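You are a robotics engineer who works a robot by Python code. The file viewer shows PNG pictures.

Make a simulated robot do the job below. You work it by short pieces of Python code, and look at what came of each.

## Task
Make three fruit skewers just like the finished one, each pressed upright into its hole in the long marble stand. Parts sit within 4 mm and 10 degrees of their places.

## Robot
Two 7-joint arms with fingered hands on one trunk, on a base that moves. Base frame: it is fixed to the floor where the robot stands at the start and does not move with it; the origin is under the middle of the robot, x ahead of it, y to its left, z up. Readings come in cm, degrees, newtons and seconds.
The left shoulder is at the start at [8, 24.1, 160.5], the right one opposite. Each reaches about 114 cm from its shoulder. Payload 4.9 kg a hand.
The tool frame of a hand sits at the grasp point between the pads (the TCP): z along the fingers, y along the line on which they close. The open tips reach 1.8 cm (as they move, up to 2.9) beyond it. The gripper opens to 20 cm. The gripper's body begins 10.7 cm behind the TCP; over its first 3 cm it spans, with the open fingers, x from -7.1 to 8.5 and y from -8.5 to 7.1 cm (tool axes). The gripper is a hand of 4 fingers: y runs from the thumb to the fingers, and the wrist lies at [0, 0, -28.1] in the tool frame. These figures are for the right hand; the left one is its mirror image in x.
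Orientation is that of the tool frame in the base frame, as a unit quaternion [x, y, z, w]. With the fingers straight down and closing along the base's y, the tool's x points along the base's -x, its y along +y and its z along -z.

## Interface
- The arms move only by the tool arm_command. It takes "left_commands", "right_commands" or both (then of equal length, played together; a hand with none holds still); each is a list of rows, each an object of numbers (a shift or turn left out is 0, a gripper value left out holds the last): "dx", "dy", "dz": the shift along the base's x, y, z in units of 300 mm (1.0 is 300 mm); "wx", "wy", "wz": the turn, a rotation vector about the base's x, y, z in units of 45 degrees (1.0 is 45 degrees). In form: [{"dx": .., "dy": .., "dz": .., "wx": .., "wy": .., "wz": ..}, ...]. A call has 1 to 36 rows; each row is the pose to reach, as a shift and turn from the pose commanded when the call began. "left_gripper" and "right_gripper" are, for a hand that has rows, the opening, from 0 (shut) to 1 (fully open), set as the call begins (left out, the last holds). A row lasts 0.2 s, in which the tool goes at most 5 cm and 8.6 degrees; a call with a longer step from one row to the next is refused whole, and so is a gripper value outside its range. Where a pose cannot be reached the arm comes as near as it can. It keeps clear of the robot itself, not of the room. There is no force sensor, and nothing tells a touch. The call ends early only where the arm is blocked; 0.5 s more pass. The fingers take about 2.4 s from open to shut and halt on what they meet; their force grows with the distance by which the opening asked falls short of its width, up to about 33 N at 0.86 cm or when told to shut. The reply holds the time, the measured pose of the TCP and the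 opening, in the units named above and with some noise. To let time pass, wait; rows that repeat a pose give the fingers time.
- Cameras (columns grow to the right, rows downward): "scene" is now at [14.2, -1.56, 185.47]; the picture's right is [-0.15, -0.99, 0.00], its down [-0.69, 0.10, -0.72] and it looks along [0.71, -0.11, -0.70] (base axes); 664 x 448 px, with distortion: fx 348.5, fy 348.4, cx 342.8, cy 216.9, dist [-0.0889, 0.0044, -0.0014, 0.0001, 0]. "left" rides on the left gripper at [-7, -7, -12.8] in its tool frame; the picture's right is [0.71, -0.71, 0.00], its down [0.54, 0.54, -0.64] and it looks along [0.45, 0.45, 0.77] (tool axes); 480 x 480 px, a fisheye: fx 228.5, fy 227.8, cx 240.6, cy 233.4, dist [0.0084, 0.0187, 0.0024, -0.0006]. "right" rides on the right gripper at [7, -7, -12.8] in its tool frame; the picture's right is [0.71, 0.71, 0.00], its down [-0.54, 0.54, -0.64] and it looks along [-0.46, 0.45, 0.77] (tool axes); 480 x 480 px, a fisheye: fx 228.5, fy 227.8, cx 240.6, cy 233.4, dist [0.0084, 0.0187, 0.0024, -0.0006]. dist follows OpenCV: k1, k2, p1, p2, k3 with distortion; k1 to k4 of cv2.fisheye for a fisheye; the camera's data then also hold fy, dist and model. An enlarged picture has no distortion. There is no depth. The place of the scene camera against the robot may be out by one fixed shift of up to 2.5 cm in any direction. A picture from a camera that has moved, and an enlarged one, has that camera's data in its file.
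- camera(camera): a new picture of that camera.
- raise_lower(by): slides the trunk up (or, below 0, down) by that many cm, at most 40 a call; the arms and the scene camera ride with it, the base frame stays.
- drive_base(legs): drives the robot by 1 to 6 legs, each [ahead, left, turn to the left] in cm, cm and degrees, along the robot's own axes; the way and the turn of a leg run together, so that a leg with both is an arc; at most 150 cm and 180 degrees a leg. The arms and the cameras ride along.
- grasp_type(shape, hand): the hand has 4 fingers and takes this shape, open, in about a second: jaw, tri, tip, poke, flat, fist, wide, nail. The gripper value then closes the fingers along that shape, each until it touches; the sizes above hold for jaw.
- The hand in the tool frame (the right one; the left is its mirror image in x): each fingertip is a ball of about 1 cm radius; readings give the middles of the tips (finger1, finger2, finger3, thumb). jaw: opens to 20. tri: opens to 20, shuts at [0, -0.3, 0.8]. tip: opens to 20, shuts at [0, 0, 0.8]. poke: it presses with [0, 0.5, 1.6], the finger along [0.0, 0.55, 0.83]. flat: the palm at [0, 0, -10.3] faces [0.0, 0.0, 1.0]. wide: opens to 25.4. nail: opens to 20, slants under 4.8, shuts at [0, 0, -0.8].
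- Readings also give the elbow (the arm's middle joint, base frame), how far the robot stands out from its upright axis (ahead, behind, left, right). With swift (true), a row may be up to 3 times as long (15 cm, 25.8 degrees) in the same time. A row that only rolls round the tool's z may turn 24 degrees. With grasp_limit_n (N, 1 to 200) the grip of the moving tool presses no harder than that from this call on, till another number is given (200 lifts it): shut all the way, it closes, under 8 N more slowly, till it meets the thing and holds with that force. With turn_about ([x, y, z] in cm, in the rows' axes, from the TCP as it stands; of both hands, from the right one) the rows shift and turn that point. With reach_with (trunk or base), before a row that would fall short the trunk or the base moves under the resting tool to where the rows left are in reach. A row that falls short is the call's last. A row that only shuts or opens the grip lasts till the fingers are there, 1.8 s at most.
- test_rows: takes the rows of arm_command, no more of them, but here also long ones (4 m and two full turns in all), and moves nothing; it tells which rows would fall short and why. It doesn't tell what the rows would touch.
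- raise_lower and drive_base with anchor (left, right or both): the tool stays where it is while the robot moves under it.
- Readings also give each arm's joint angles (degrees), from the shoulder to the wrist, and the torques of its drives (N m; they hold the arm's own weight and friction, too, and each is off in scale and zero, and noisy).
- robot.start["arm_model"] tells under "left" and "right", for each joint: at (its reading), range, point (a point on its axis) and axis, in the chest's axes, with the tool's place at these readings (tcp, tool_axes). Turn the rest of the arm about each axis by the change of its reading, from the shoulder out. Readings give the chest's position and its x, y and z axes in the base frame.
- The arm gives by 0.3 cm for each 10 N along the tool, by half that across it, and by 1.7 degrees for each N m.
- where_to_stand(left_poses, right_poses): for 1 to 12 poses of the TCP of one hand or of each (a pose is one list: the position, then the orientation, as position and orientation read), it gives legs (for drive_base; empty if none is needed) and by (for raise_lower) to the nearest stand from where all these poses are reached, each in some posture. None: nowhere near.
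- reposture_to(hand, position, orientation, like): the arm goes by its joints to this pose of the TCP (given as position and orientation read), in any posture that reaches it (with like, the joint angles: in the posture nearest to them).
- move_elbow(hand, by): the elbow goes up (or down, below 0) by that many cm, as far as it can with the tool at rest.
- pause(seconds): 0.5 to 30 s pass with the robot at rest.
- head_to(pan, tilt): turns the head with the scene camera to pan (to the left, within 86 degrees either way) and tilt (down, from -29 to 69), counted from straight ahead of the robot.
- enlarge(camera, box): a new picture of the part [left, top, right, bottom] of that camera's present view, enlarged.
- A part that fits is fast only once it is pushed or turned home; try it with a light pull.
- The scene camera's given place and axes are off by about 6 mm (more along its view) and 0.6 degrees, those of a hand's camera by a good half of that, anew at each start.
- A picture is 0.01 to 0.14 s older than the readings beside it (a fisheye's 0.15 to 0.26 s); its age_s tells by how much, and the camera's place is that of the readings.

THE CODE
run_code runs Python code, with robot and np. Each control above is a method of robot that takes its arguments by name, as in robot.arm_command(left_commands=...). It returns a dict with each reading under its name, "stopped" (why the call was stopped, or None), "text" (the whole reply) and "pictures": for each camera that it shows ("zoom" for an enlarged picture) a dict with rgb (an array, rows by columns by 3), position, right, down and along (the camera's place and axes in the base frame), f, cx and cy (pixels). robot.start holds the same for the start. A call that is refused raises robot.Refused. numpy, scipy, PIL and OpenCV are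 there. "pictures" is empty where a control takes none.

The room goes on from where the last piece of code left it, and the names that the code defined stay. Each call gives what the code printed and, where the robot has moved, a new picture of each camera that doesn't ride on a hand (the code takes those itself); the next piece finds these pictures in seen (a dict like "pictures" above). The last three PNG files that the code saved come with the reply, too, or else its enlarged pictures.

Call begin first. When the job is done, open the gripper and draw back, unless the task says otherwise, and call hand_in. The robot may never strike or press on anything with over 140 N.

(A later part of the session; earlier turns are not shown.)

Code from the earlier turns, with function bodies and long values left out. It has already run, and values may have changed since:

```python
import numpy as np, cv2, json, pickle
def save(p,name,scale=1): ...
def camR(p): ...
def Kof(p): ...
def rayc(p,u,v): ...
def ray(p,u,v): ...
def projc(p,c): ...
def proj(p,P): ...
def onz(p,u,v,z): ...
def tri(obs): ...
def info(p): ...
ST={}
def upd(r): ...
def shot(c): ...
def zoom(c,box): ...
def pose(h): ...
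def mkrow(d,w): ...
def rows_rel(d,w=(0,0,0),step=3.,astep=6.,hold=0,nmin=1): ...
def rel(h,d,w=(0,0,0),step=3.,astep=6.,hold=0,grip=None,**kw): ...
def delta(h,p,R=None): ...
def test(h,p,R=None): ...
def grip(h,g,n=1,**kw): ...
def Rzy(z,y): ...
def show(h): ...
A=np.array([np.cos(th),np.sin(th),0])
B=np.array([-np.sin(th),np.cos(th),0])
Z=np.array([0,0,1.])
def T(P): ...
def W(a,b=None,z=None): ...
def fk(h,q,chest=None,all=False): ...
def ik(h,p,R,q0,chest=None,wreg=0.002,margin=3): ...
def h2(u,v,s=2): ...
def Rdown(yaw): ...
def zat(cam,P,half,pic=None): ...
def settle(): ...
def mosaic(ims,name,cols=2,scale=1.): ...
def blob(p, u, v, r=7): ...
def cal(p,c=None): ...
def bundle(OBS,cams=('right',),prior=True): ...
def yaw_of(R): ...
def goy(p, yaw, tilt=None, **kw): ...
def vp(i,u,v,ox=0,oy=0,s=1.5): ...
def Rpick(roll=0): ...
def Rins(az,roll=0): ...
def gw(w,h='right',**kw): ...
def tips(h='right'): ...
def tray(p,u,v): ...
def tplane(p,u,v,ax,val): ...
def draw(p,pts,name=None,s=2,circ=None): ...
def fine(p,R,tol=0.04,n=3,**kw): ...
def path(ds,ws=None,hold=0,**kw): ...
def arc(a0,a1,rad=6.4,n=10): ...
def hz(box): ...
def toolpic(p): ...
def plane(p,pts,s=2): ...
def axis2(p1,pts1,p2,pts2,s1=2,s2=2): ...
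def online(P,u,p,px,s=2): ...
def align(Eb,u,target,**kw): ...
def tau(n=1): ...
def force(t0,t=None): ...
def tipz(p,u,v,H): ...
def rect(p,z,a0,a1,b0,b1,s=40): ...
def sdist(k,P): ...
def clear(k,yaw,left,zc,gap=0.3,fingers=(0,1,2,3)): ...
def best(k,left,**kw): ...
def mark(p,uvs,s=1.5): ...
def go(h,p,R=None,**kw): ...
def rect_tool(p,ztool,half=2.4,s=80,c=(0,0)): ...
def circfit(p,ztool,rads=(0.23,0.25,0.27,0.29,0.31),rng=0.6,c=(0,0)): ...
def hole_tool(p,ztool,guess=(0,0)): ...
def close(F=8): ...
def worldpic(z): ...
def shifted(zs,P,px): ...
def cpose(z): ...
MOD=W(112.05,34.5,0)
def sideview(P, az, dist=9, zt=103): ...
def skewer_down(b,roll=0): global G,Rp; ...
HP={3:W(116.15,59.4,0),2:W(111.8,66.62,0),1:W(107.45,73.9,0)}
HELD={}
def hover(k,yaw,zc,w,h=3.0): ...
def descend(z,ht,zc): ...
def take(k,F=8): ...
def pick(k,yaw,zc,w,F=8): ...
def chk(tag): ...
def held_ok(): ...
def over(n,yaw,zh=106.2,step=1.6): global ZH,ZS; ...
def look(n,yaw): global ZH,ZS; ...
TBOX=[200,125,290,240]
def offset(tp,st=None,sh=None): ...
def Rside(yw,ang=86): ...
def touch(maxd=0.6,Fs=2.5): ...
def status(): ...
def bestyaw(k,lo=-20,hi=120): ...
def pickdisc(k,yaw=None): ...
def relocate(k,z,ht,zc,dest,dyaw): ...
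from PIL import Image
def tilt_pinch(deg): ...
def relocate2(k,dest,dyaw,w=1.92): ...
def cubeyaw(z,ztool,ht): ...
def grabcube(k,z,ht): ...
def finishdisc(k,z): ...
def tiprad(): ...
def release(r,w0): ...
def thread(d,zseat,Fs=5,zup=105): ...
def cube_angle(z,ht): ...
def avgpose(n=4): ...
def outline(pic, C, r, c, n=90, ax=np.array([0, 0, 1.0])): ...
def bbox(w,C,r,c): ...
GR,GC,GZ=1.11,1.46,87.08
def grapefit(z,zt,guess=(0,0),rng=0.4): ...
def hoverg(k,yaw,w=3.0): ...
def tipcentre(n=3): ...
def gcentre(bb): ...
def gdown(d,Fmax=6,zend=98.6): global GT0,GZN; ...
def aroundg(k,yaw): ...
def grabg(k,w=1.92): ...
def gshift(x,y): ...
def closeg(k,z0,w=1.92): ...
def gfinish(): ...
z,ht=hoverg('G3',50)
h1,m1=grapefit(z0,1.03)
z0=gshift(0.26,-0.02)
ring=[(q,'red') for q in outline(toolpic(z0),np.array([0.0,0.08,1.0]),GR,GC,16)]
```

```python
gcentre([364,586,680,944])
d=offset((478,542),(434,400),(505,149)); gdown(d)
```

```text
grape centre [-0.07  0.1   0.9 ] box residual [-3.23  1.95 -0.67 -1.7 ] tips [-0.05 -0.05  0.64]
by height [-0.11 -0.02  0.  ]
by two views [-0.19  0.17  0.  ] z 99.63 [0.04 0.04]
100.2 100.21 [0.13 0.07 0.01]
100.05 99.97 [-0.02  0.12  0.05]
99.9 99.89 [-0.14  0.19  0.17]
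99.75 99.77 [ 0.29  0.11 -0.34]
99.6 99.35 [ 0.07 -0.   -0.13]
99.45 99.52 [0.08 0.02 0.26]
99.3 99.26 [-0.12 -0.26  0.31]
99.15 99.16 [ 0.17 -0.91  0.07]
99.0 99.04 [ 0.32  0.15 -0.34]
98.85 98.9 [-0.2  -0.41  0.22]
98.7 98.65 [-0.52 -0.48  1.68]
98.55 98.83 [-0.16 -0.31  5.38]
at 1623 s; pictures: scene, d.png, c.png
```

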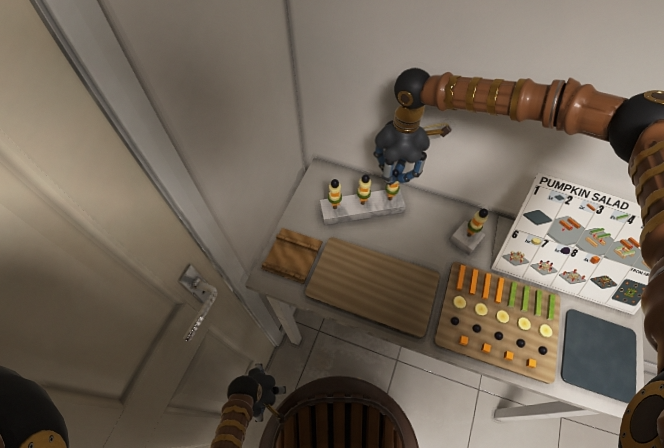

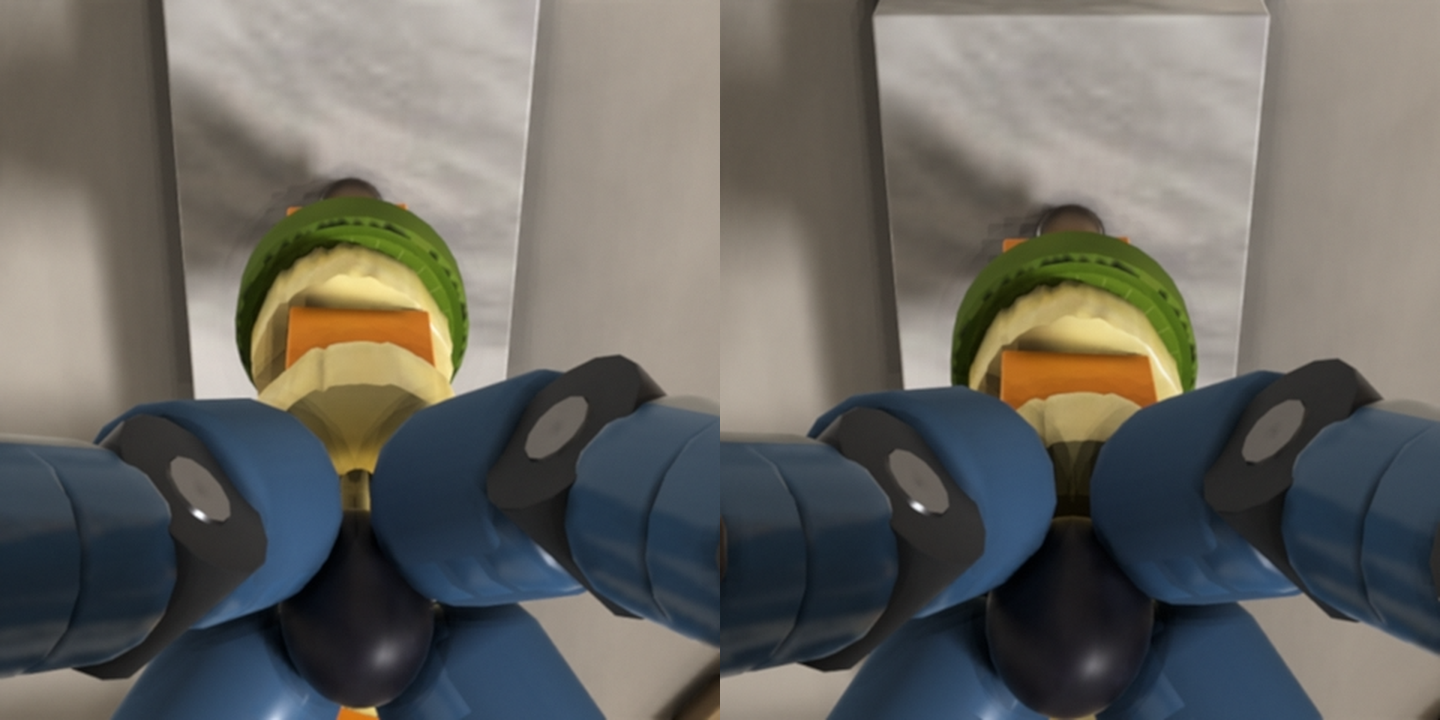

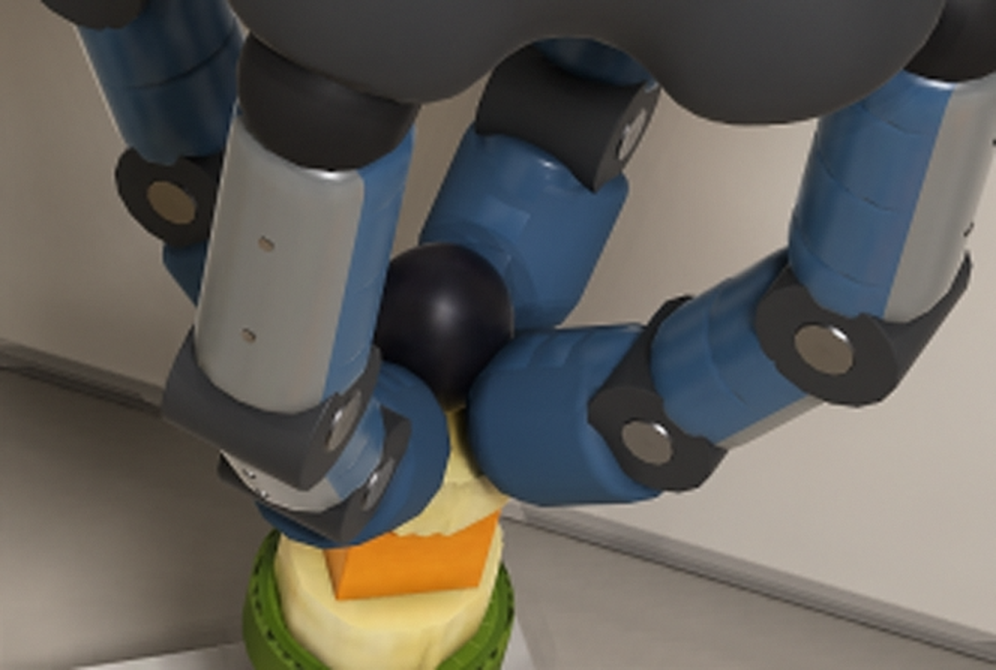

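```python
ims=[hz(TBOX)]; rel('right',Z*0.2,step=0.15); settle()
release(1.11,3.4); ims.append(hz(TBOX)); rel('right',Z*5.8,step=1); settle(); ims.append(hz([180,80,310,230])); mosaic(ims,'d.png',3,1)
goy(W(100,56,107),40); settle()
save(zat('scene',HP[2]+Z*95,30),'c.png',1.8); save(zat('scene',np.r_[MOD[:2],95],30),'b.png',1.8)
```

```text
open 3.4 tip radii [2.72 2.67 2.68 2.71]
at 1630 s; pictures: scene, d.png, c.png, b.png
```

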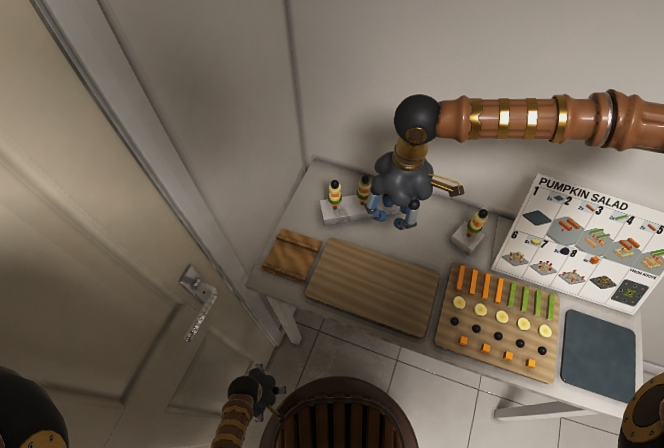

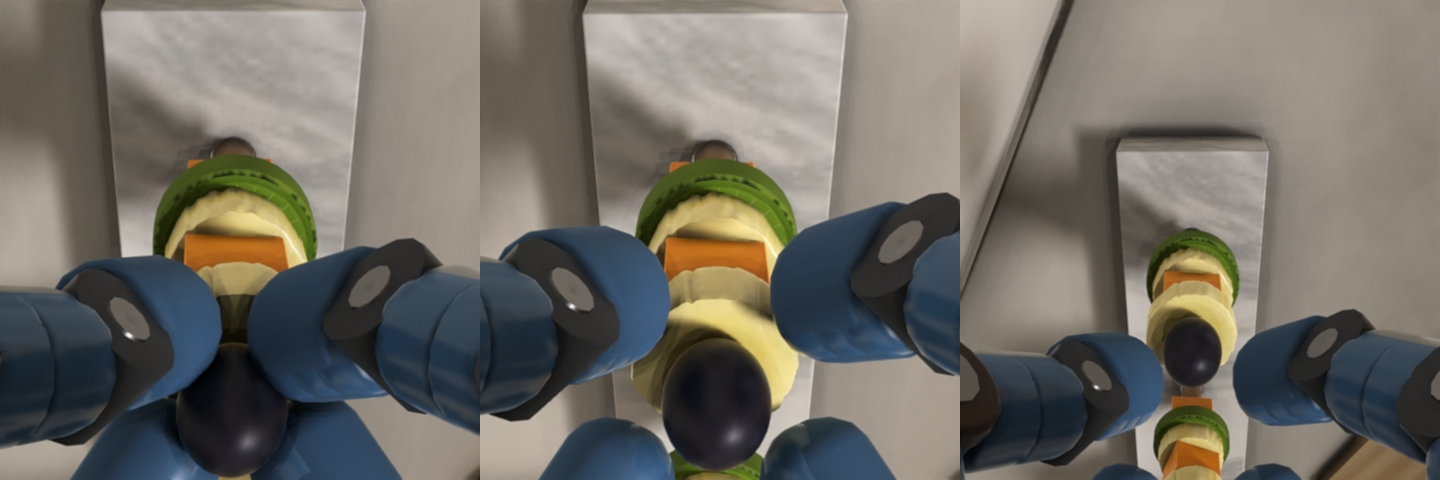

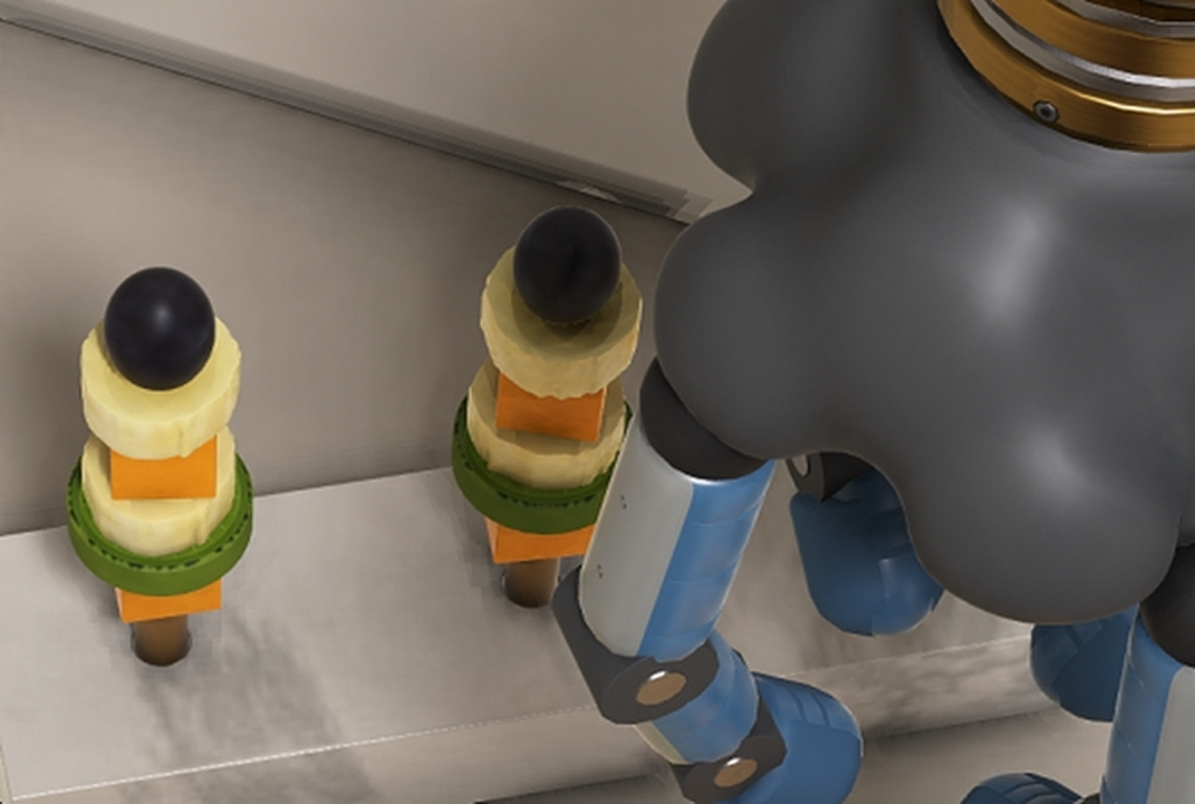

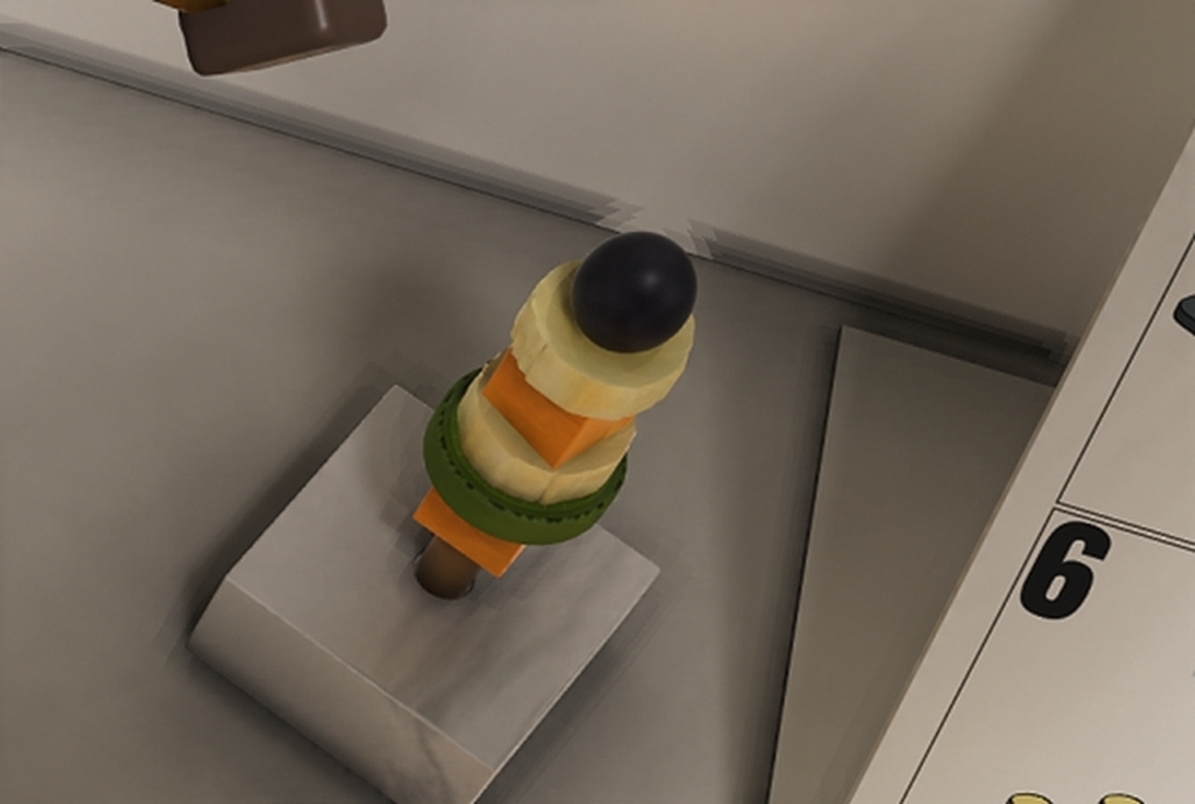

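```python
def lowview(P,az,dist=16,zt=98):
    d=A*np.cos(np.radians(az))+B*np.sin(np.radians(az)); tgt=np.r_[(P-d*dist)[:2],zt]
    goy(tgt,az-45); settle(); tc=avgpose(3); z=zat('right',np.r_[P[:2],94.5],62); z['tcp']=tc; z['P']=P; z['az']=az; return z
def upright(z,s=50,hw=3.0,z0=87.5,z1=102.5):
    # resample on the vertical plane through the skewer's axis
    az=np.radians(z['az']); r=A*np.sin(az)-B*np.cos(az); u=np.arange(-hw,hw,1/s); h=np.arange(z1,z0,-1/s); U,H=np.meshgrid(u,h)
    P=np.r_[z['P'][:2],0]+U.reshape(-1,1)*r+H.reshape(-1,1)*Z; uv=proj(worldpic(z),P).astype(np.float32).reshape(*U.shape,2)
    return cv2.remap(z['rgb'],uv[...,0],uv[...,1],cv2.INTER_CUBIC)
print(T(MOD))
goy(W(95,56,104),-5,grip=10/20.); SV={}
for n in (1,2,3): SV[n]=lowview(HP[n],31)
goy(W(95,46,100),-40); SV['m']=lowview(MOD,-15)
im=np.hstack([upright(SV[k],60) for k in (1,2,3,'m')])
for zz in range(88,103): im[int((102.5-zz)*60),::6]=(255,0,0)
Image.fromarray(im).save('a.png'); save(SV[2],'b.png',1.5)
```

```text
[112.05  34.5    0.  ]
at 1646 s; pictures: scene, a.png, b.png
```

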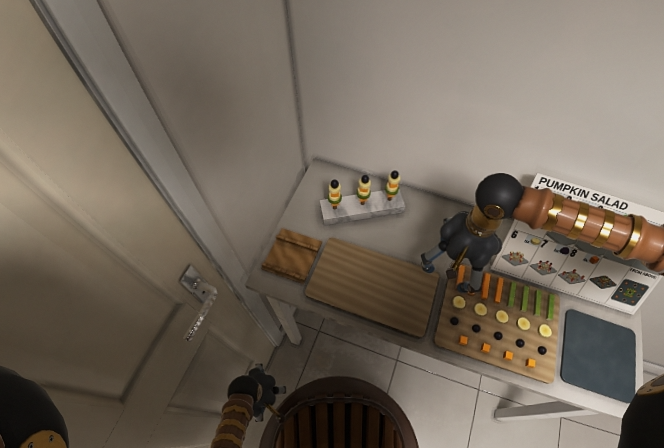

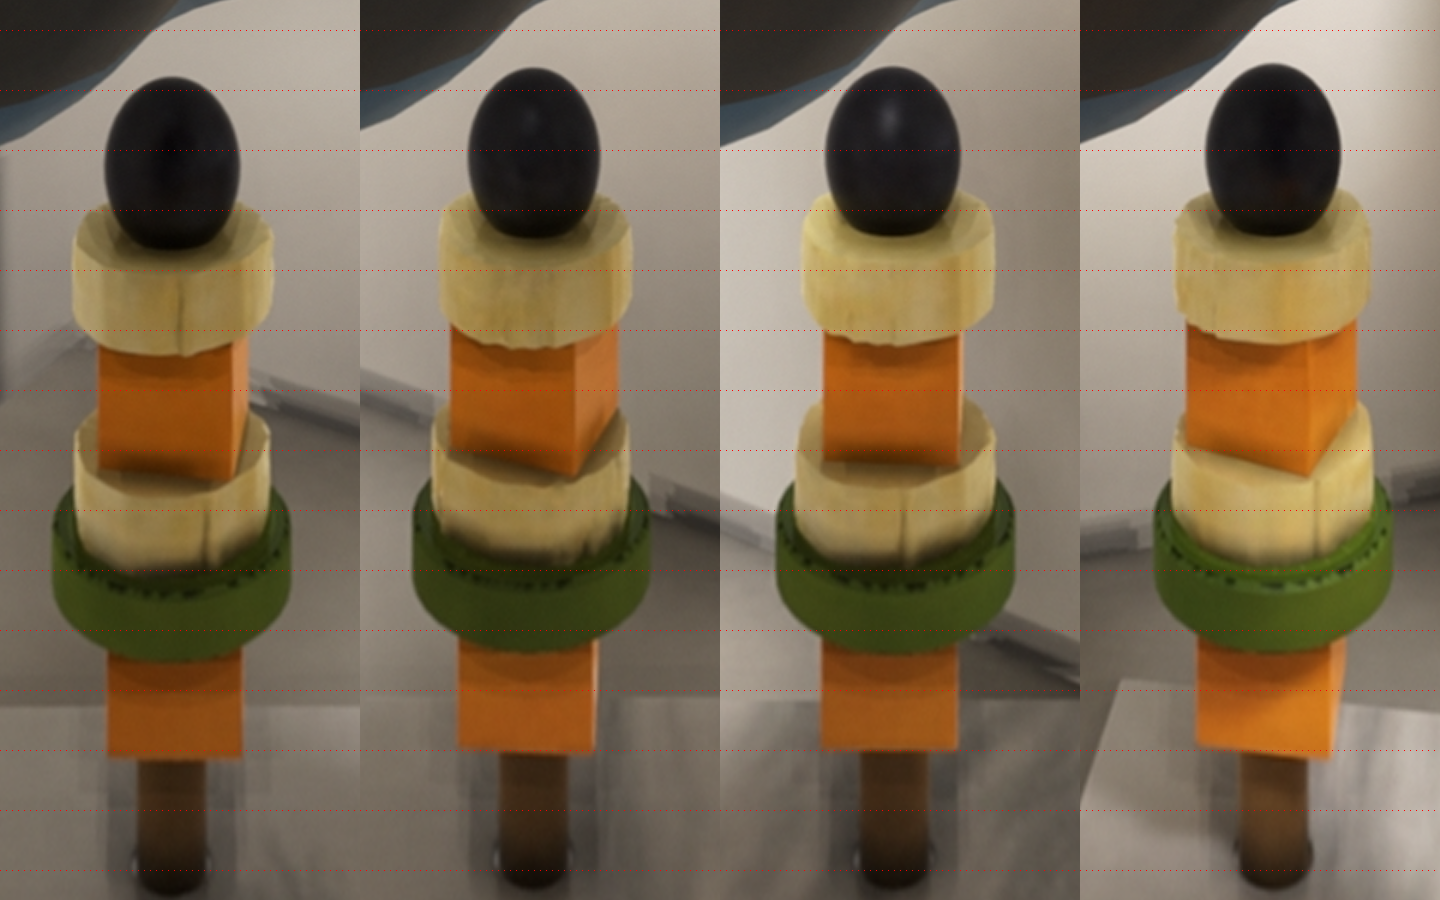

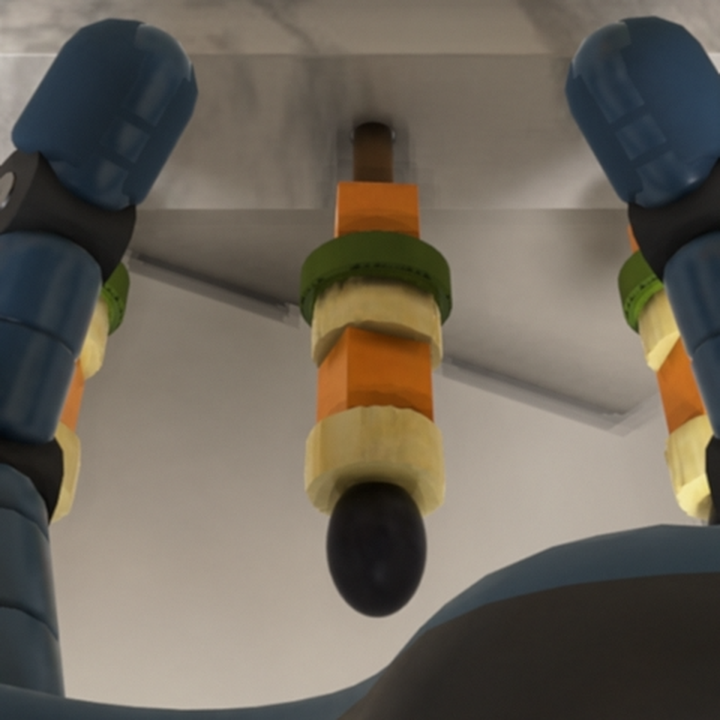

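```python
goy(W(96,50,106),0,grip=4.5/20.)
def overtop(n,yaw):
    goy(HP[n]+Z*107,yaw,grip=4.5/20.); goy(HP[n]+Z*104.3,yaw,step=1); settle(); p,R=avgpose(3)
    z=hz([195,150,285,240]); z['tcp']=(p,R); g=R.inv().apply(HP[n]+Z*99.8-p)
    ht,m=grapefit(z,g[2],g[:2],0.3); print(T(p),'grape in tool',ht,'expected',g); return p,R,ht,g,m
p,R,ht,g,m=overtop(2,54.5); mosaic([m],'a.png',1,1.5)
```

```text
[111.89  66.79 104.36] grape in tool [-0.06  0.05  4.56] expected [ 0.19 -0.05  4.56]
at 1653 s; pictures: scene, a.png
```

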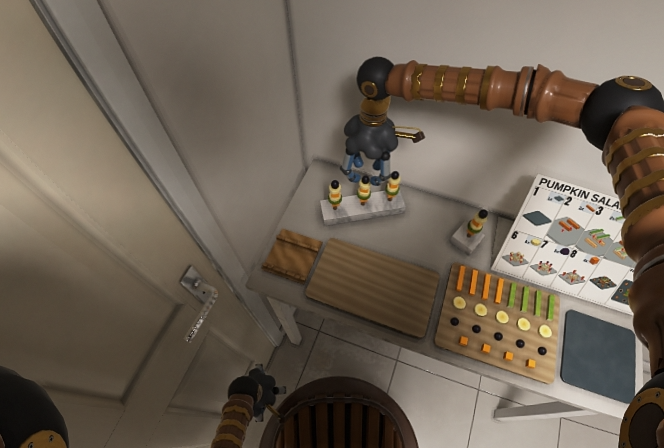

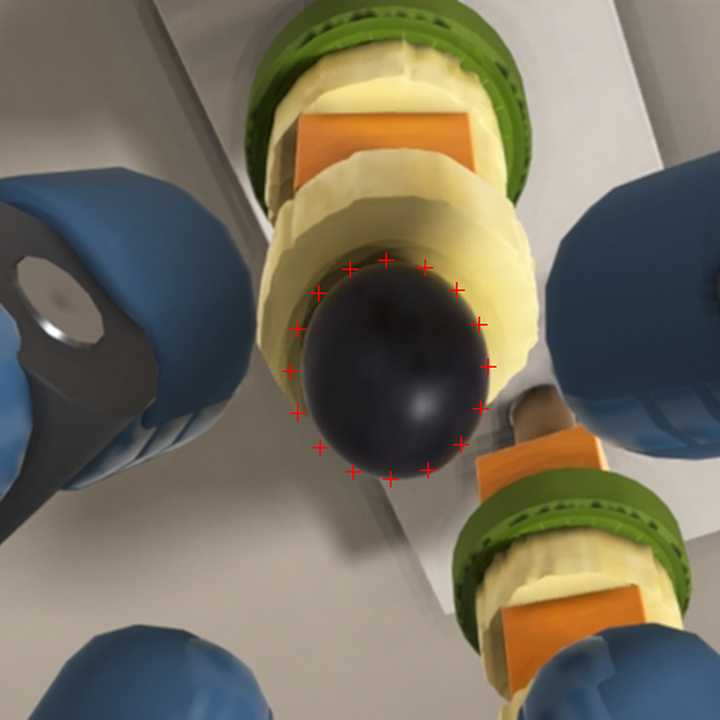

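```python
def tolevel(p,R,c):
    dd=R.apply([c[0],c[1],0]); dd[2]=0; rel('right',dd-Z*1.0,step=0.3); settle(); z=p[2]-1.0; t0=tau(2)
    while z>97.2:
        s=min(1.5,z-97.15); rel('right',-Z*s,step=0.35); settle(); z-=s; F=force(t0); print(round(z,2),F)
        if np.linalg.norm(F)>3: rel('right',Z*1.5,step=0.35); raise RuntimeError('touch')
    return t0
t0=tolevel(p,R,(0.03,0.06)); print(T(pose('right')[0]),tiprad())
save(hz([180,140,300,260]),'a.png',1.5); save(zat('scene',HP[2]+Z*98,22),'c.png',1.5)
```

```text
101.86 [ 0.21 -0.07  0.9 ]
100.36 [ 0.04 -0.17  0.64]
98.86 [-0.17 -0.12  1.25]
97.36 [ 0.5  -0.05  0.74]
97.15 [ 0.31 -0.12  1.24]
[111.91  66.69  97.06] [3.22 3.23 3.13 3.22]
at 1664 s; pictures: scene, a.png, c.png
```

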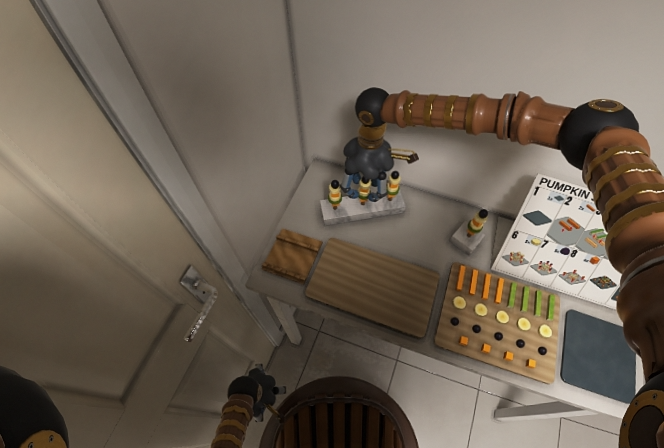

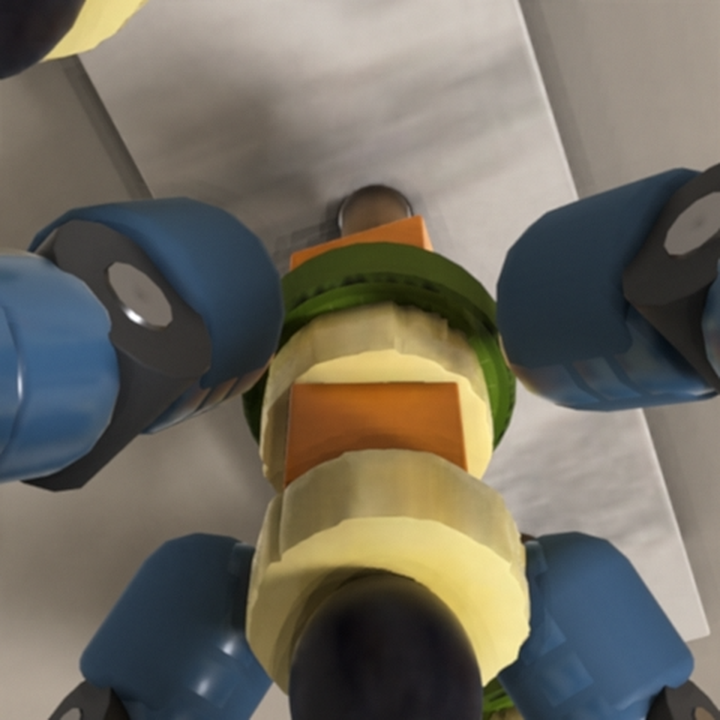

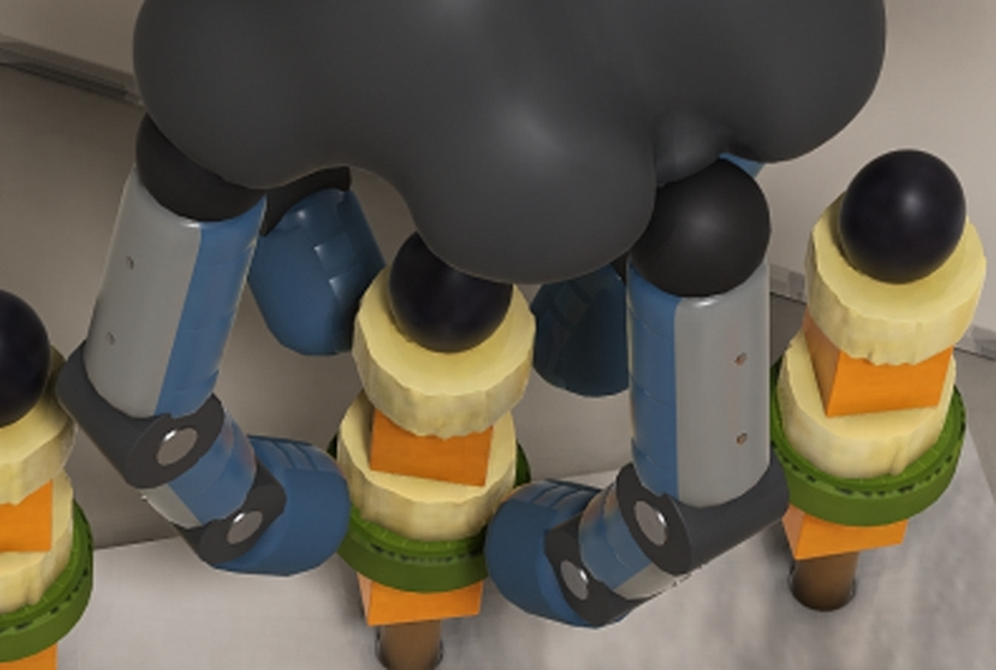

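```python
z=hz([180,140,300,260]); tp=toolpic(z); zt=97.12-95.25
P1=onz(tp,*h2(290,383,1.5),zt); P2=onz(tp,*h2(458,382,1.5),zt); e=P2-P1; print(P1,P2,np.linalg.norm(e),np.degrees(np.arctan2(e[1],e[0])))
n_=np.array([-e[1],e[0],0])/np.linalg.norm(e); c=(P1+P2)/2+1.1*n_; print('cube centre',c,'tips',tipcentre(2))
```

```text
[-0.22 -1.55  1.87] [1.36 0.01 1.87] 2.219002981316797 44.638294149236316
cube centre [-0.2   0.01  1.87] tips [0.05 0.   0.81]
at 1665 s; pictures: scene, 2519_zoom.png
```

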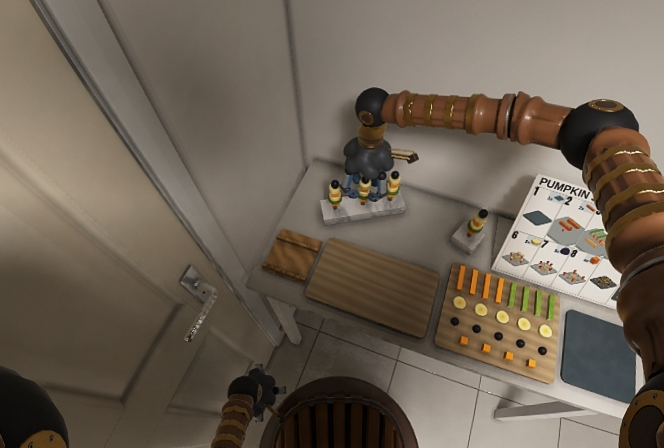

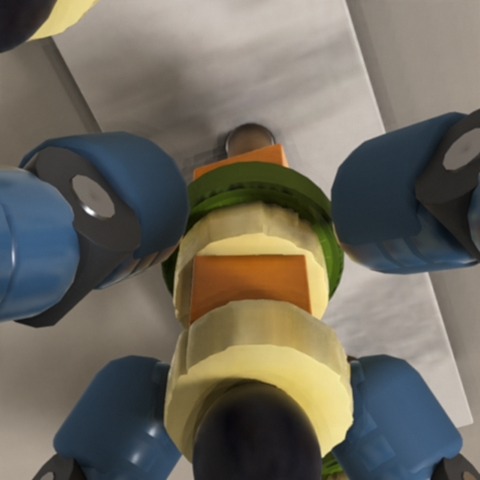

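```python
R=pose('right')[1]; dd=R.apply([-0.17,0,0]); dd[2]=0; rel('right',dd,step=0.1); settle(); t0=tau(2)
BX=[180,140,300,260]; ims=[hz(BX)]
gw(3.3); gw(2.8); settle(); print(ST['right_width'],tiprad(),force(t0)); ims.append(hz(BX))
assert np.linalg.norm(force(t0))<3.5
rel('right',np.zeros(3),Z*np.radians(13),astep=1.5); settle(); print(ST['right_width'],tiprad(),force(t0)); ims.append(hz(BX))
mosaic(ims,'a.png',3,1.1)
```

```text
3.01 [2.35 2.28 2.26 2.34] [-0.15 -0.03  0.61]
3.05 [2.35 2.28 2.26 2.34] [ 0.2  -0.54  0.01]
at 1672 s; pictures: scene, a.png
```

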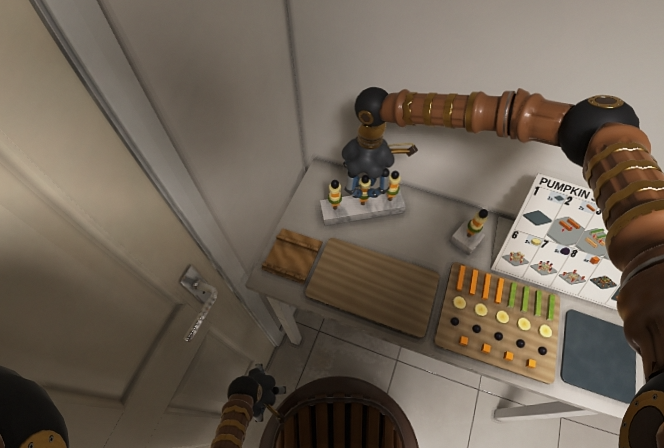

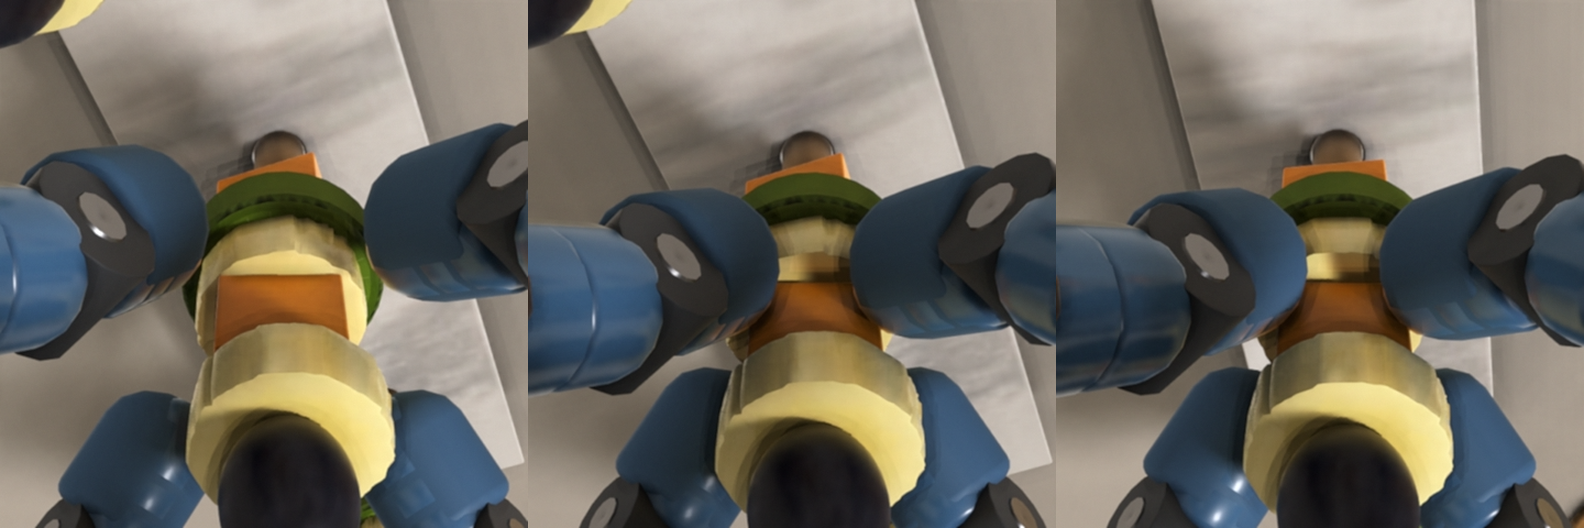

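```python
def letgo():
    gw(4.6); settle(); print(tiprad()); assert tiprad().min()>3.0
    im=hz(BX); t0=tau(2); rel('right',Z*3,step=0.4); settle(); print(force(t0)); rel('right',Z*6.5,step=0.8); settle(); return im
im=letgo()
p,R,ht,g,m=overtop(3,73.2); t0=tolevel(p,R,(ht[:2]+g[:2])/2); print(T(pose('right')[0]),tiprad())
z=hz(BX); save(z,'b.png',1.5); mosaic([im,m],'a.png',2,1.2)
```

```text
[3.23 3.3  3.27 3.28]
[-0.27 -0.14  0.54]
[116.25  59.62 104.46] grape in tool [-0.02  0.07  4.66] expected [0.25 0.02 4.66]
101.96 [ 0.16  0.23 -0.62]
100.46 [ 0.11 -0.17  0.46]
98.96 [0.2  0.05 0.25]
97.46 [-0.15 -0.05  0.66]
97.15 [ 0.02  0.05 -0.3 ]
[116.03  59.26  96.98] [3.23 3.23 3.21 3.13]
at 1695 s; pictures: scene, b.png, a.png
```

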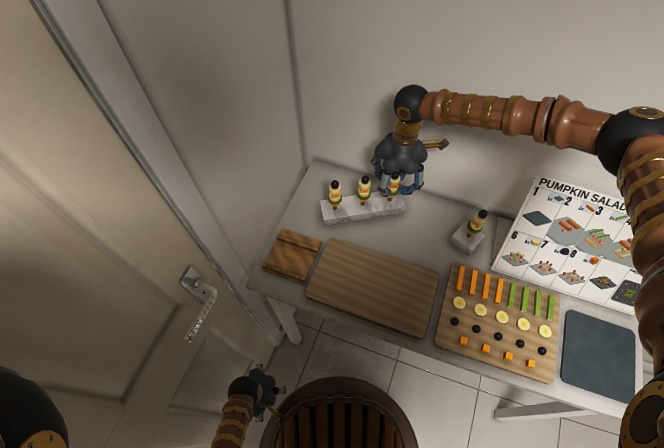

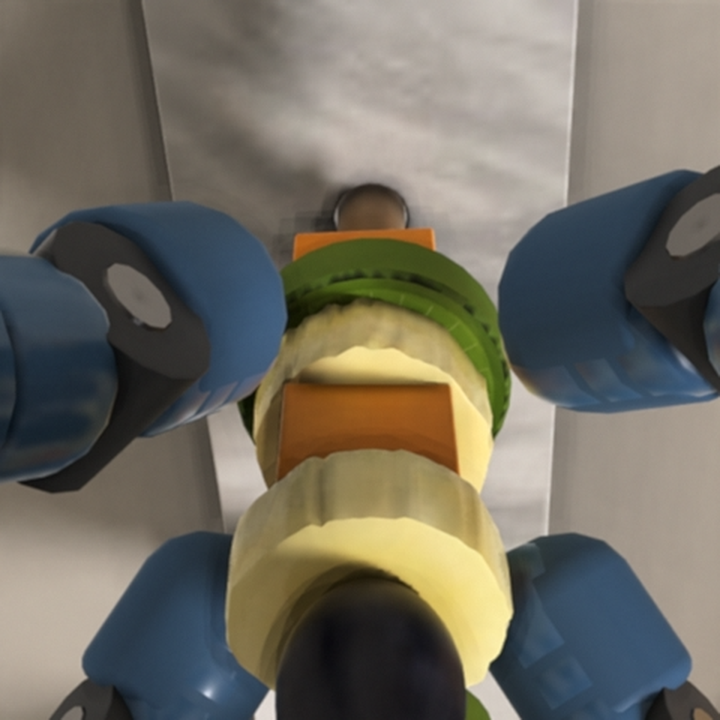

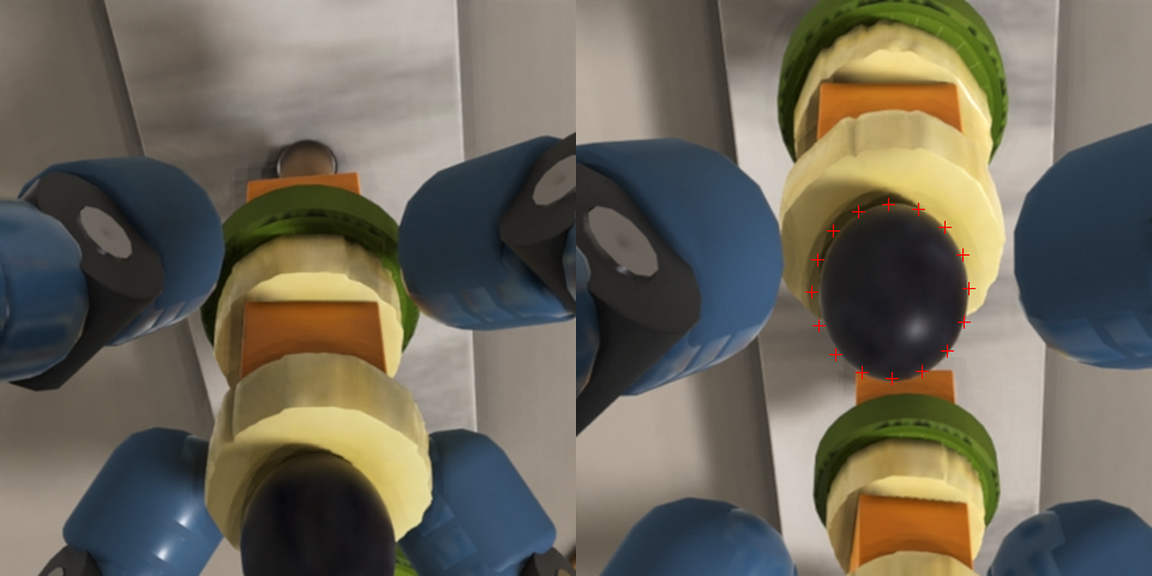

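```python
tp=toolpic(z); zt=97.08-95.25
P1=onz(tp,*h2(284,382,1.5),zt); P2=onz(tp,*h2(449,384,1.5),zt); e=P2-P1; print(np.linalg.norm(e),np.degrees(np.arctan2(e[1],e[0])))
n_=np.array([-e[1],e[0],0])/np.linalg.norm(e); c=(P1+P2)/2+1.1*n_; print('cube centre',c)
R=pose('right')[1]; dd=R.apply([c[0],c[1],0]); dd[2]=0.05; rel('right',dd,step=0.1); settle(); t0=tau(2)
ims=[hz(BX)]
gw(3.3); gw(2.8); settle(); print(ST['right_width'],tiprad(),force(t0)); ims.append(hz(BX))
assert np.linalg.norm(force(t0))<3.5
rel('right',np.zeros(3),-Z*np.radians(5.7),astep=1.5); settle(); print(ST['right_width'],tiprad(),force(t0))
ims.append(letgo()); mosaic(ims,'c.png',3,1.1)
goy(W(100,54,106.5),30); goy(W(95,56,104),-5,grip=10/20.)
for n in (1,2,3): SV[n]=lowview(HP[n],31)
im=np.hstack([upright(SV[k],60) for k in (1,2,3,'m')])
for zz in range(88,103): im[int((102.5-zz)*60),::6]=(255,0,0)
Image.fromarray(im).save('a.png')
```

```text
2.174217333579803 45.851524713220925
cube centre [-0.28 -0.09  1.83]
3.45 [2.31 2.22 1.99 2.27] [-0.67  0.46 -0.1 ]
3.45 [2.31 2.22 1.99 2.17] [-0.45 -0.1  -0.09]
[3.25 3.27 3.33 3.19]
[ 0.06  0.19 -0.96]
at 1723 s; pictures: scene, c.png, a.png
```

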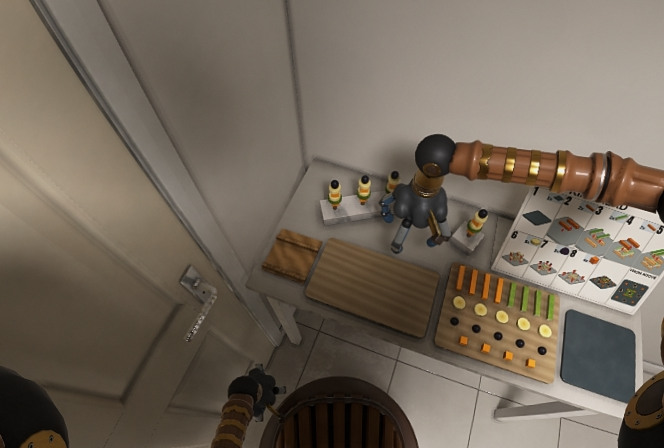

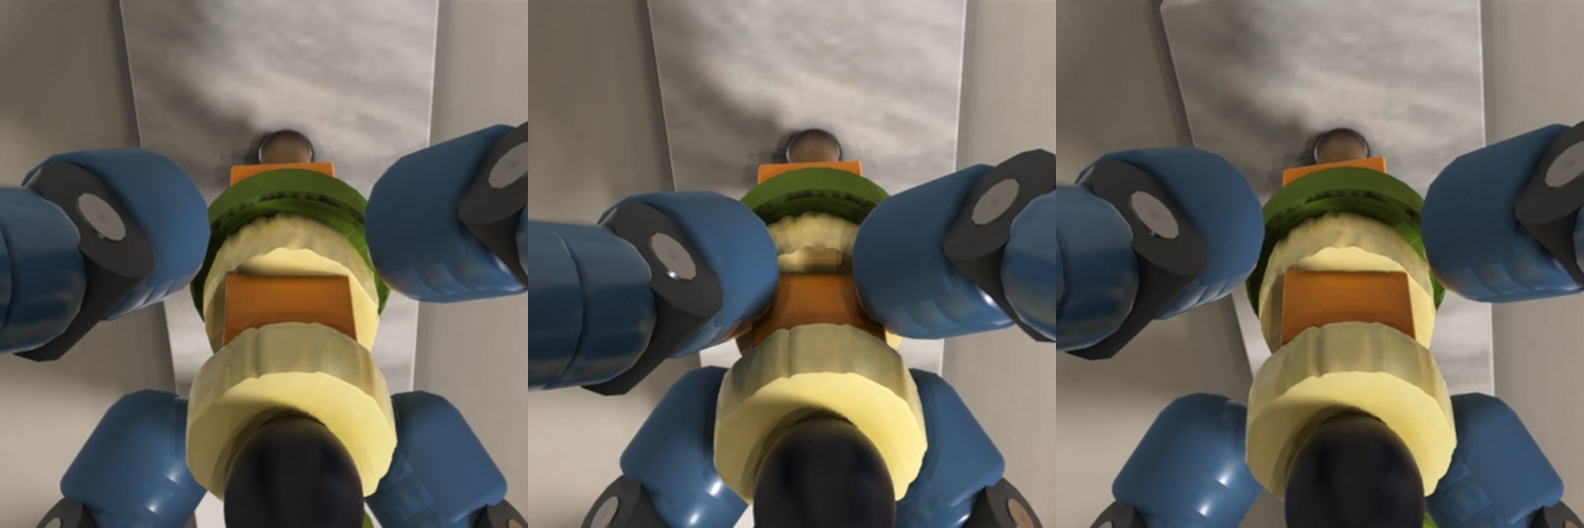

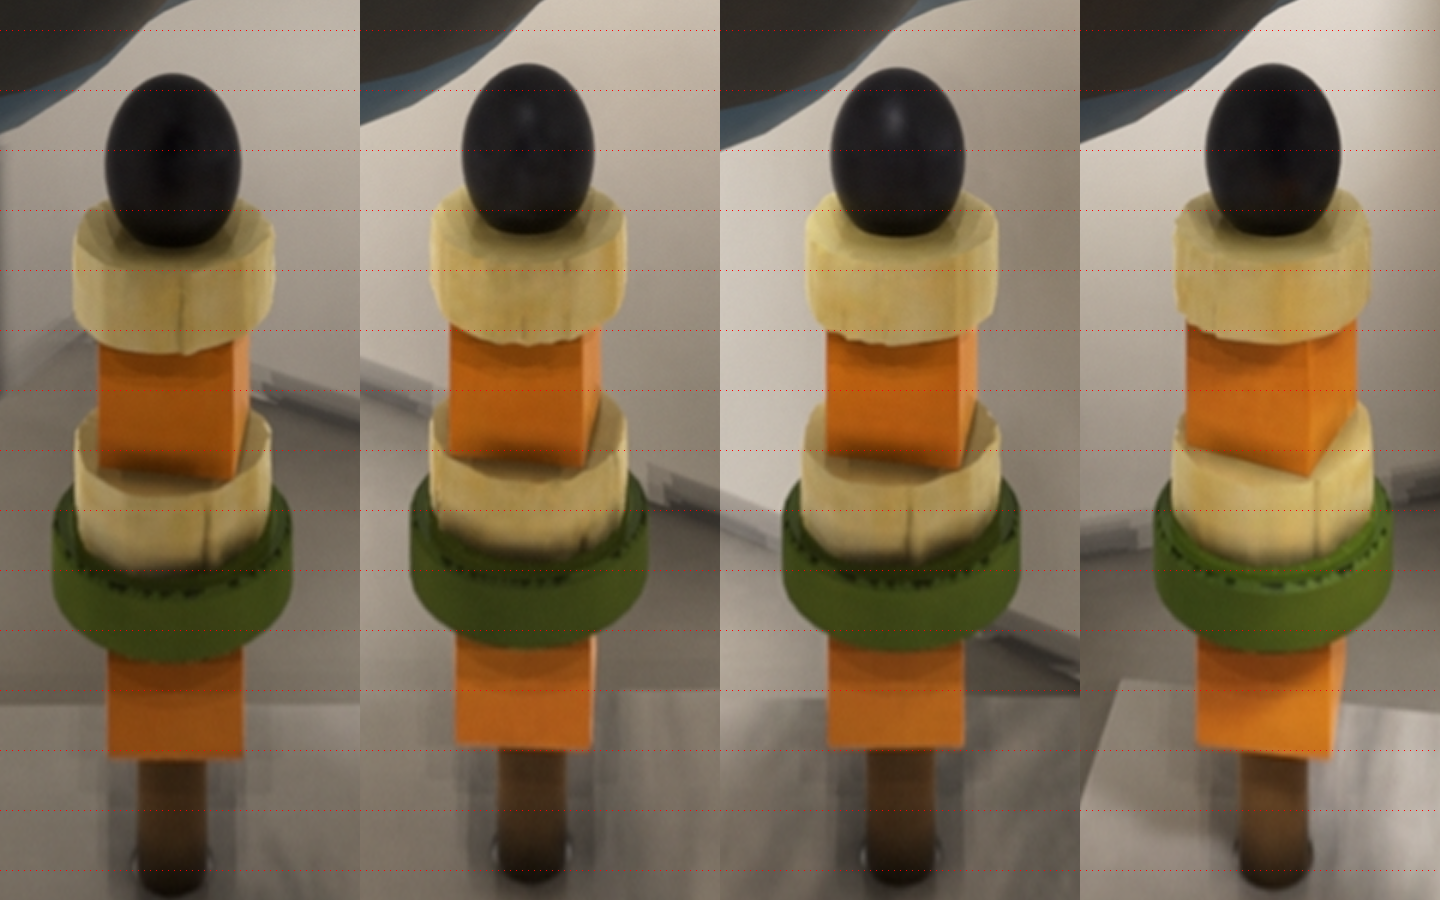

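```python
goy(W(92,50,108),0); goy(W(78,30,116),10); gw(20); upd(robot.pause(seconds=5))
print(T(pose('right')[0]),ST['right_width'],T(pose('left')[0]))
save(zat('scene',HP[2]+Z*94,32),'a.png',1.8); save(zoom('scene',[240,130,664,416]),'b.png',1.8)
```

```text
Traceback (most recent call last):
  File "code157", line 1, in <module>
    goy(W(92,50,108),0); goy(W(78,30,116),10); gw(20); upd(robot.pause(seconds=5))
                         ~~~^^^^^^^^^^^^^^^^^
  File "code17", line 8, in goy
    return go('right',p,Rt,astep=8,**kw)
  File "code40", line 5, in go
    if np.linalg.norm(d)>0.8 or np.degrees(np.linalg.norm(w))>3: raise RuntimeError(f'go fell short {d} {np.degrees(w)} '+r['text'][:300])
                                                                 ^^^^^^^^^^^^^^^^^^^^^^^^^^^^^^^^^^^^^^^^^^^^^^^^^^^^^^^^^^^^^^^^^^^^^^^^^
RuntimeError: go fell short [-11.61  -7.56   4.63] [-0.01 -0.11  5.61] t: 1726.3
left_position: [80.45, 53.81, 50.13]
left_orientation: [0.686, 0.726, 0.042, 0.02]
left_width: 5.95
left_shape: jaw
left_fingertips: [[-3.98, -0.07, 0.76], [0.04, 4.01, 0.75], [3.97, 0.03, 0.78], [0.02, -3.99, 0.81]]
left_joint angles: [1.8, -24.7, 0.1, 70.0, -2.8, -40.4, 5.1]
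left_joint t
at 1726 s; pictures: scene
```

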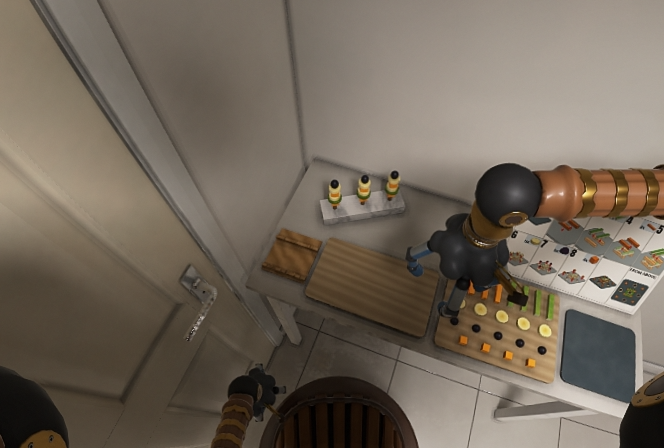

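```python
print({k:v for k,v in ST.items() if k in('stopped',)}); print(ST['text'][-1500:] if 'text' in ST else list(ST)); print(T(pose('right')[0]),yaw_of(pose('right')[1]))
print([j['range'] for j in robot.start['arm_model']['right']['joints']] if 'joints' in robot.start['arm_model']['right'] else robot.start['arm_model']['right'])
```

```text
{'stopped': None}
['stopped', 't', 'left_position', 'left_orientation', 'left_width', 'left_shape', 'left_fingertips', 'left_joint angles', 'left_joint torques', 'left_elbow', 'right_position', 'right_orientation', 'right_width', 'right_shape', 'right_fingertips', 'right_joint angles', 'right_joint torques', 'right_elbow', 'trunk travel left (down, up)', 'robot x, y, heading', 'stands out', 'chest position', 'chest axes', 'head pan, tilt', "right joints allow a turn about the tool's z of", "left joints allow a turn about the tool's z of", 'right hand out of reach, approached as far as the arm can']
[ 85.93  41.36 111.37] 4.394408418416294
{'at': [11.73, 21.81, -26.33, 96.38, 10.46, -115.52, -72.48], 'range': [[-107.0, 107.0], [-66.0, 124.0], [-147.0, 147.0], [2.0, 147.0], [-164.0, 164.0], [-115.0, 115.0], [-172.0, 172.0]], 'point': [[7.18, -24.11, 11.08], [7.23, -24.11, 0.05], [12.17, -25.12, -12.38], [27.44, -26.38, -40.0], [40.69, -22.98, -37.87], [64.74, -15.35, -25.57], [64.8, -15.35, -32.57]], 'axis': [[0.0048, 0.0001, -1.0], [-0.2032, -0.9791, -0.001], [0.3682, -0.0754, -0.9267], [0.2202, -0.9613, 0.1658], [0.8568, 0.2718, 0.4382], [0.3012, -0.9536, 0.0027], [0.0085, -0.0001, -1.0]], 'slides': [False, False, False, False, False, False, False], 'tcp': [64.98, -15.35, -53.64], 'tool_axes': [[-1.0, -0.0001, -0.0085], [-0.0001, 1.0, -0.0001], [0.0085, -0.0001, -1.0]]}
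at 1726 s; pictures: none, as the robot has not moved
```

```python
print(ST['right_joint angles'])
gw(20); upd(robot.pause(seconds=5))
print(T(pose('right')[0]),ST['right_width'],T(tips()))
save(zat('scene',HP[2]+Z*94,32),'a.png',1.8); save(zoom('scene',[240,130,664,416]),'b.png',1.8)
```

```text
[63.0, 84.6, -113.2, 146.7, 67.5, -82.2, 12.3]
[ 85.9   41.37 111.38] 19.98 [[ 74.85  40.48 110.6 ]
 [ 85.11  52.34 110.6 ]
 [ 96.81  42.13 110.49]
 [ 86.75  30.36 110.65]]
at 1733 s; pictures: scene, a.png, b.png
```

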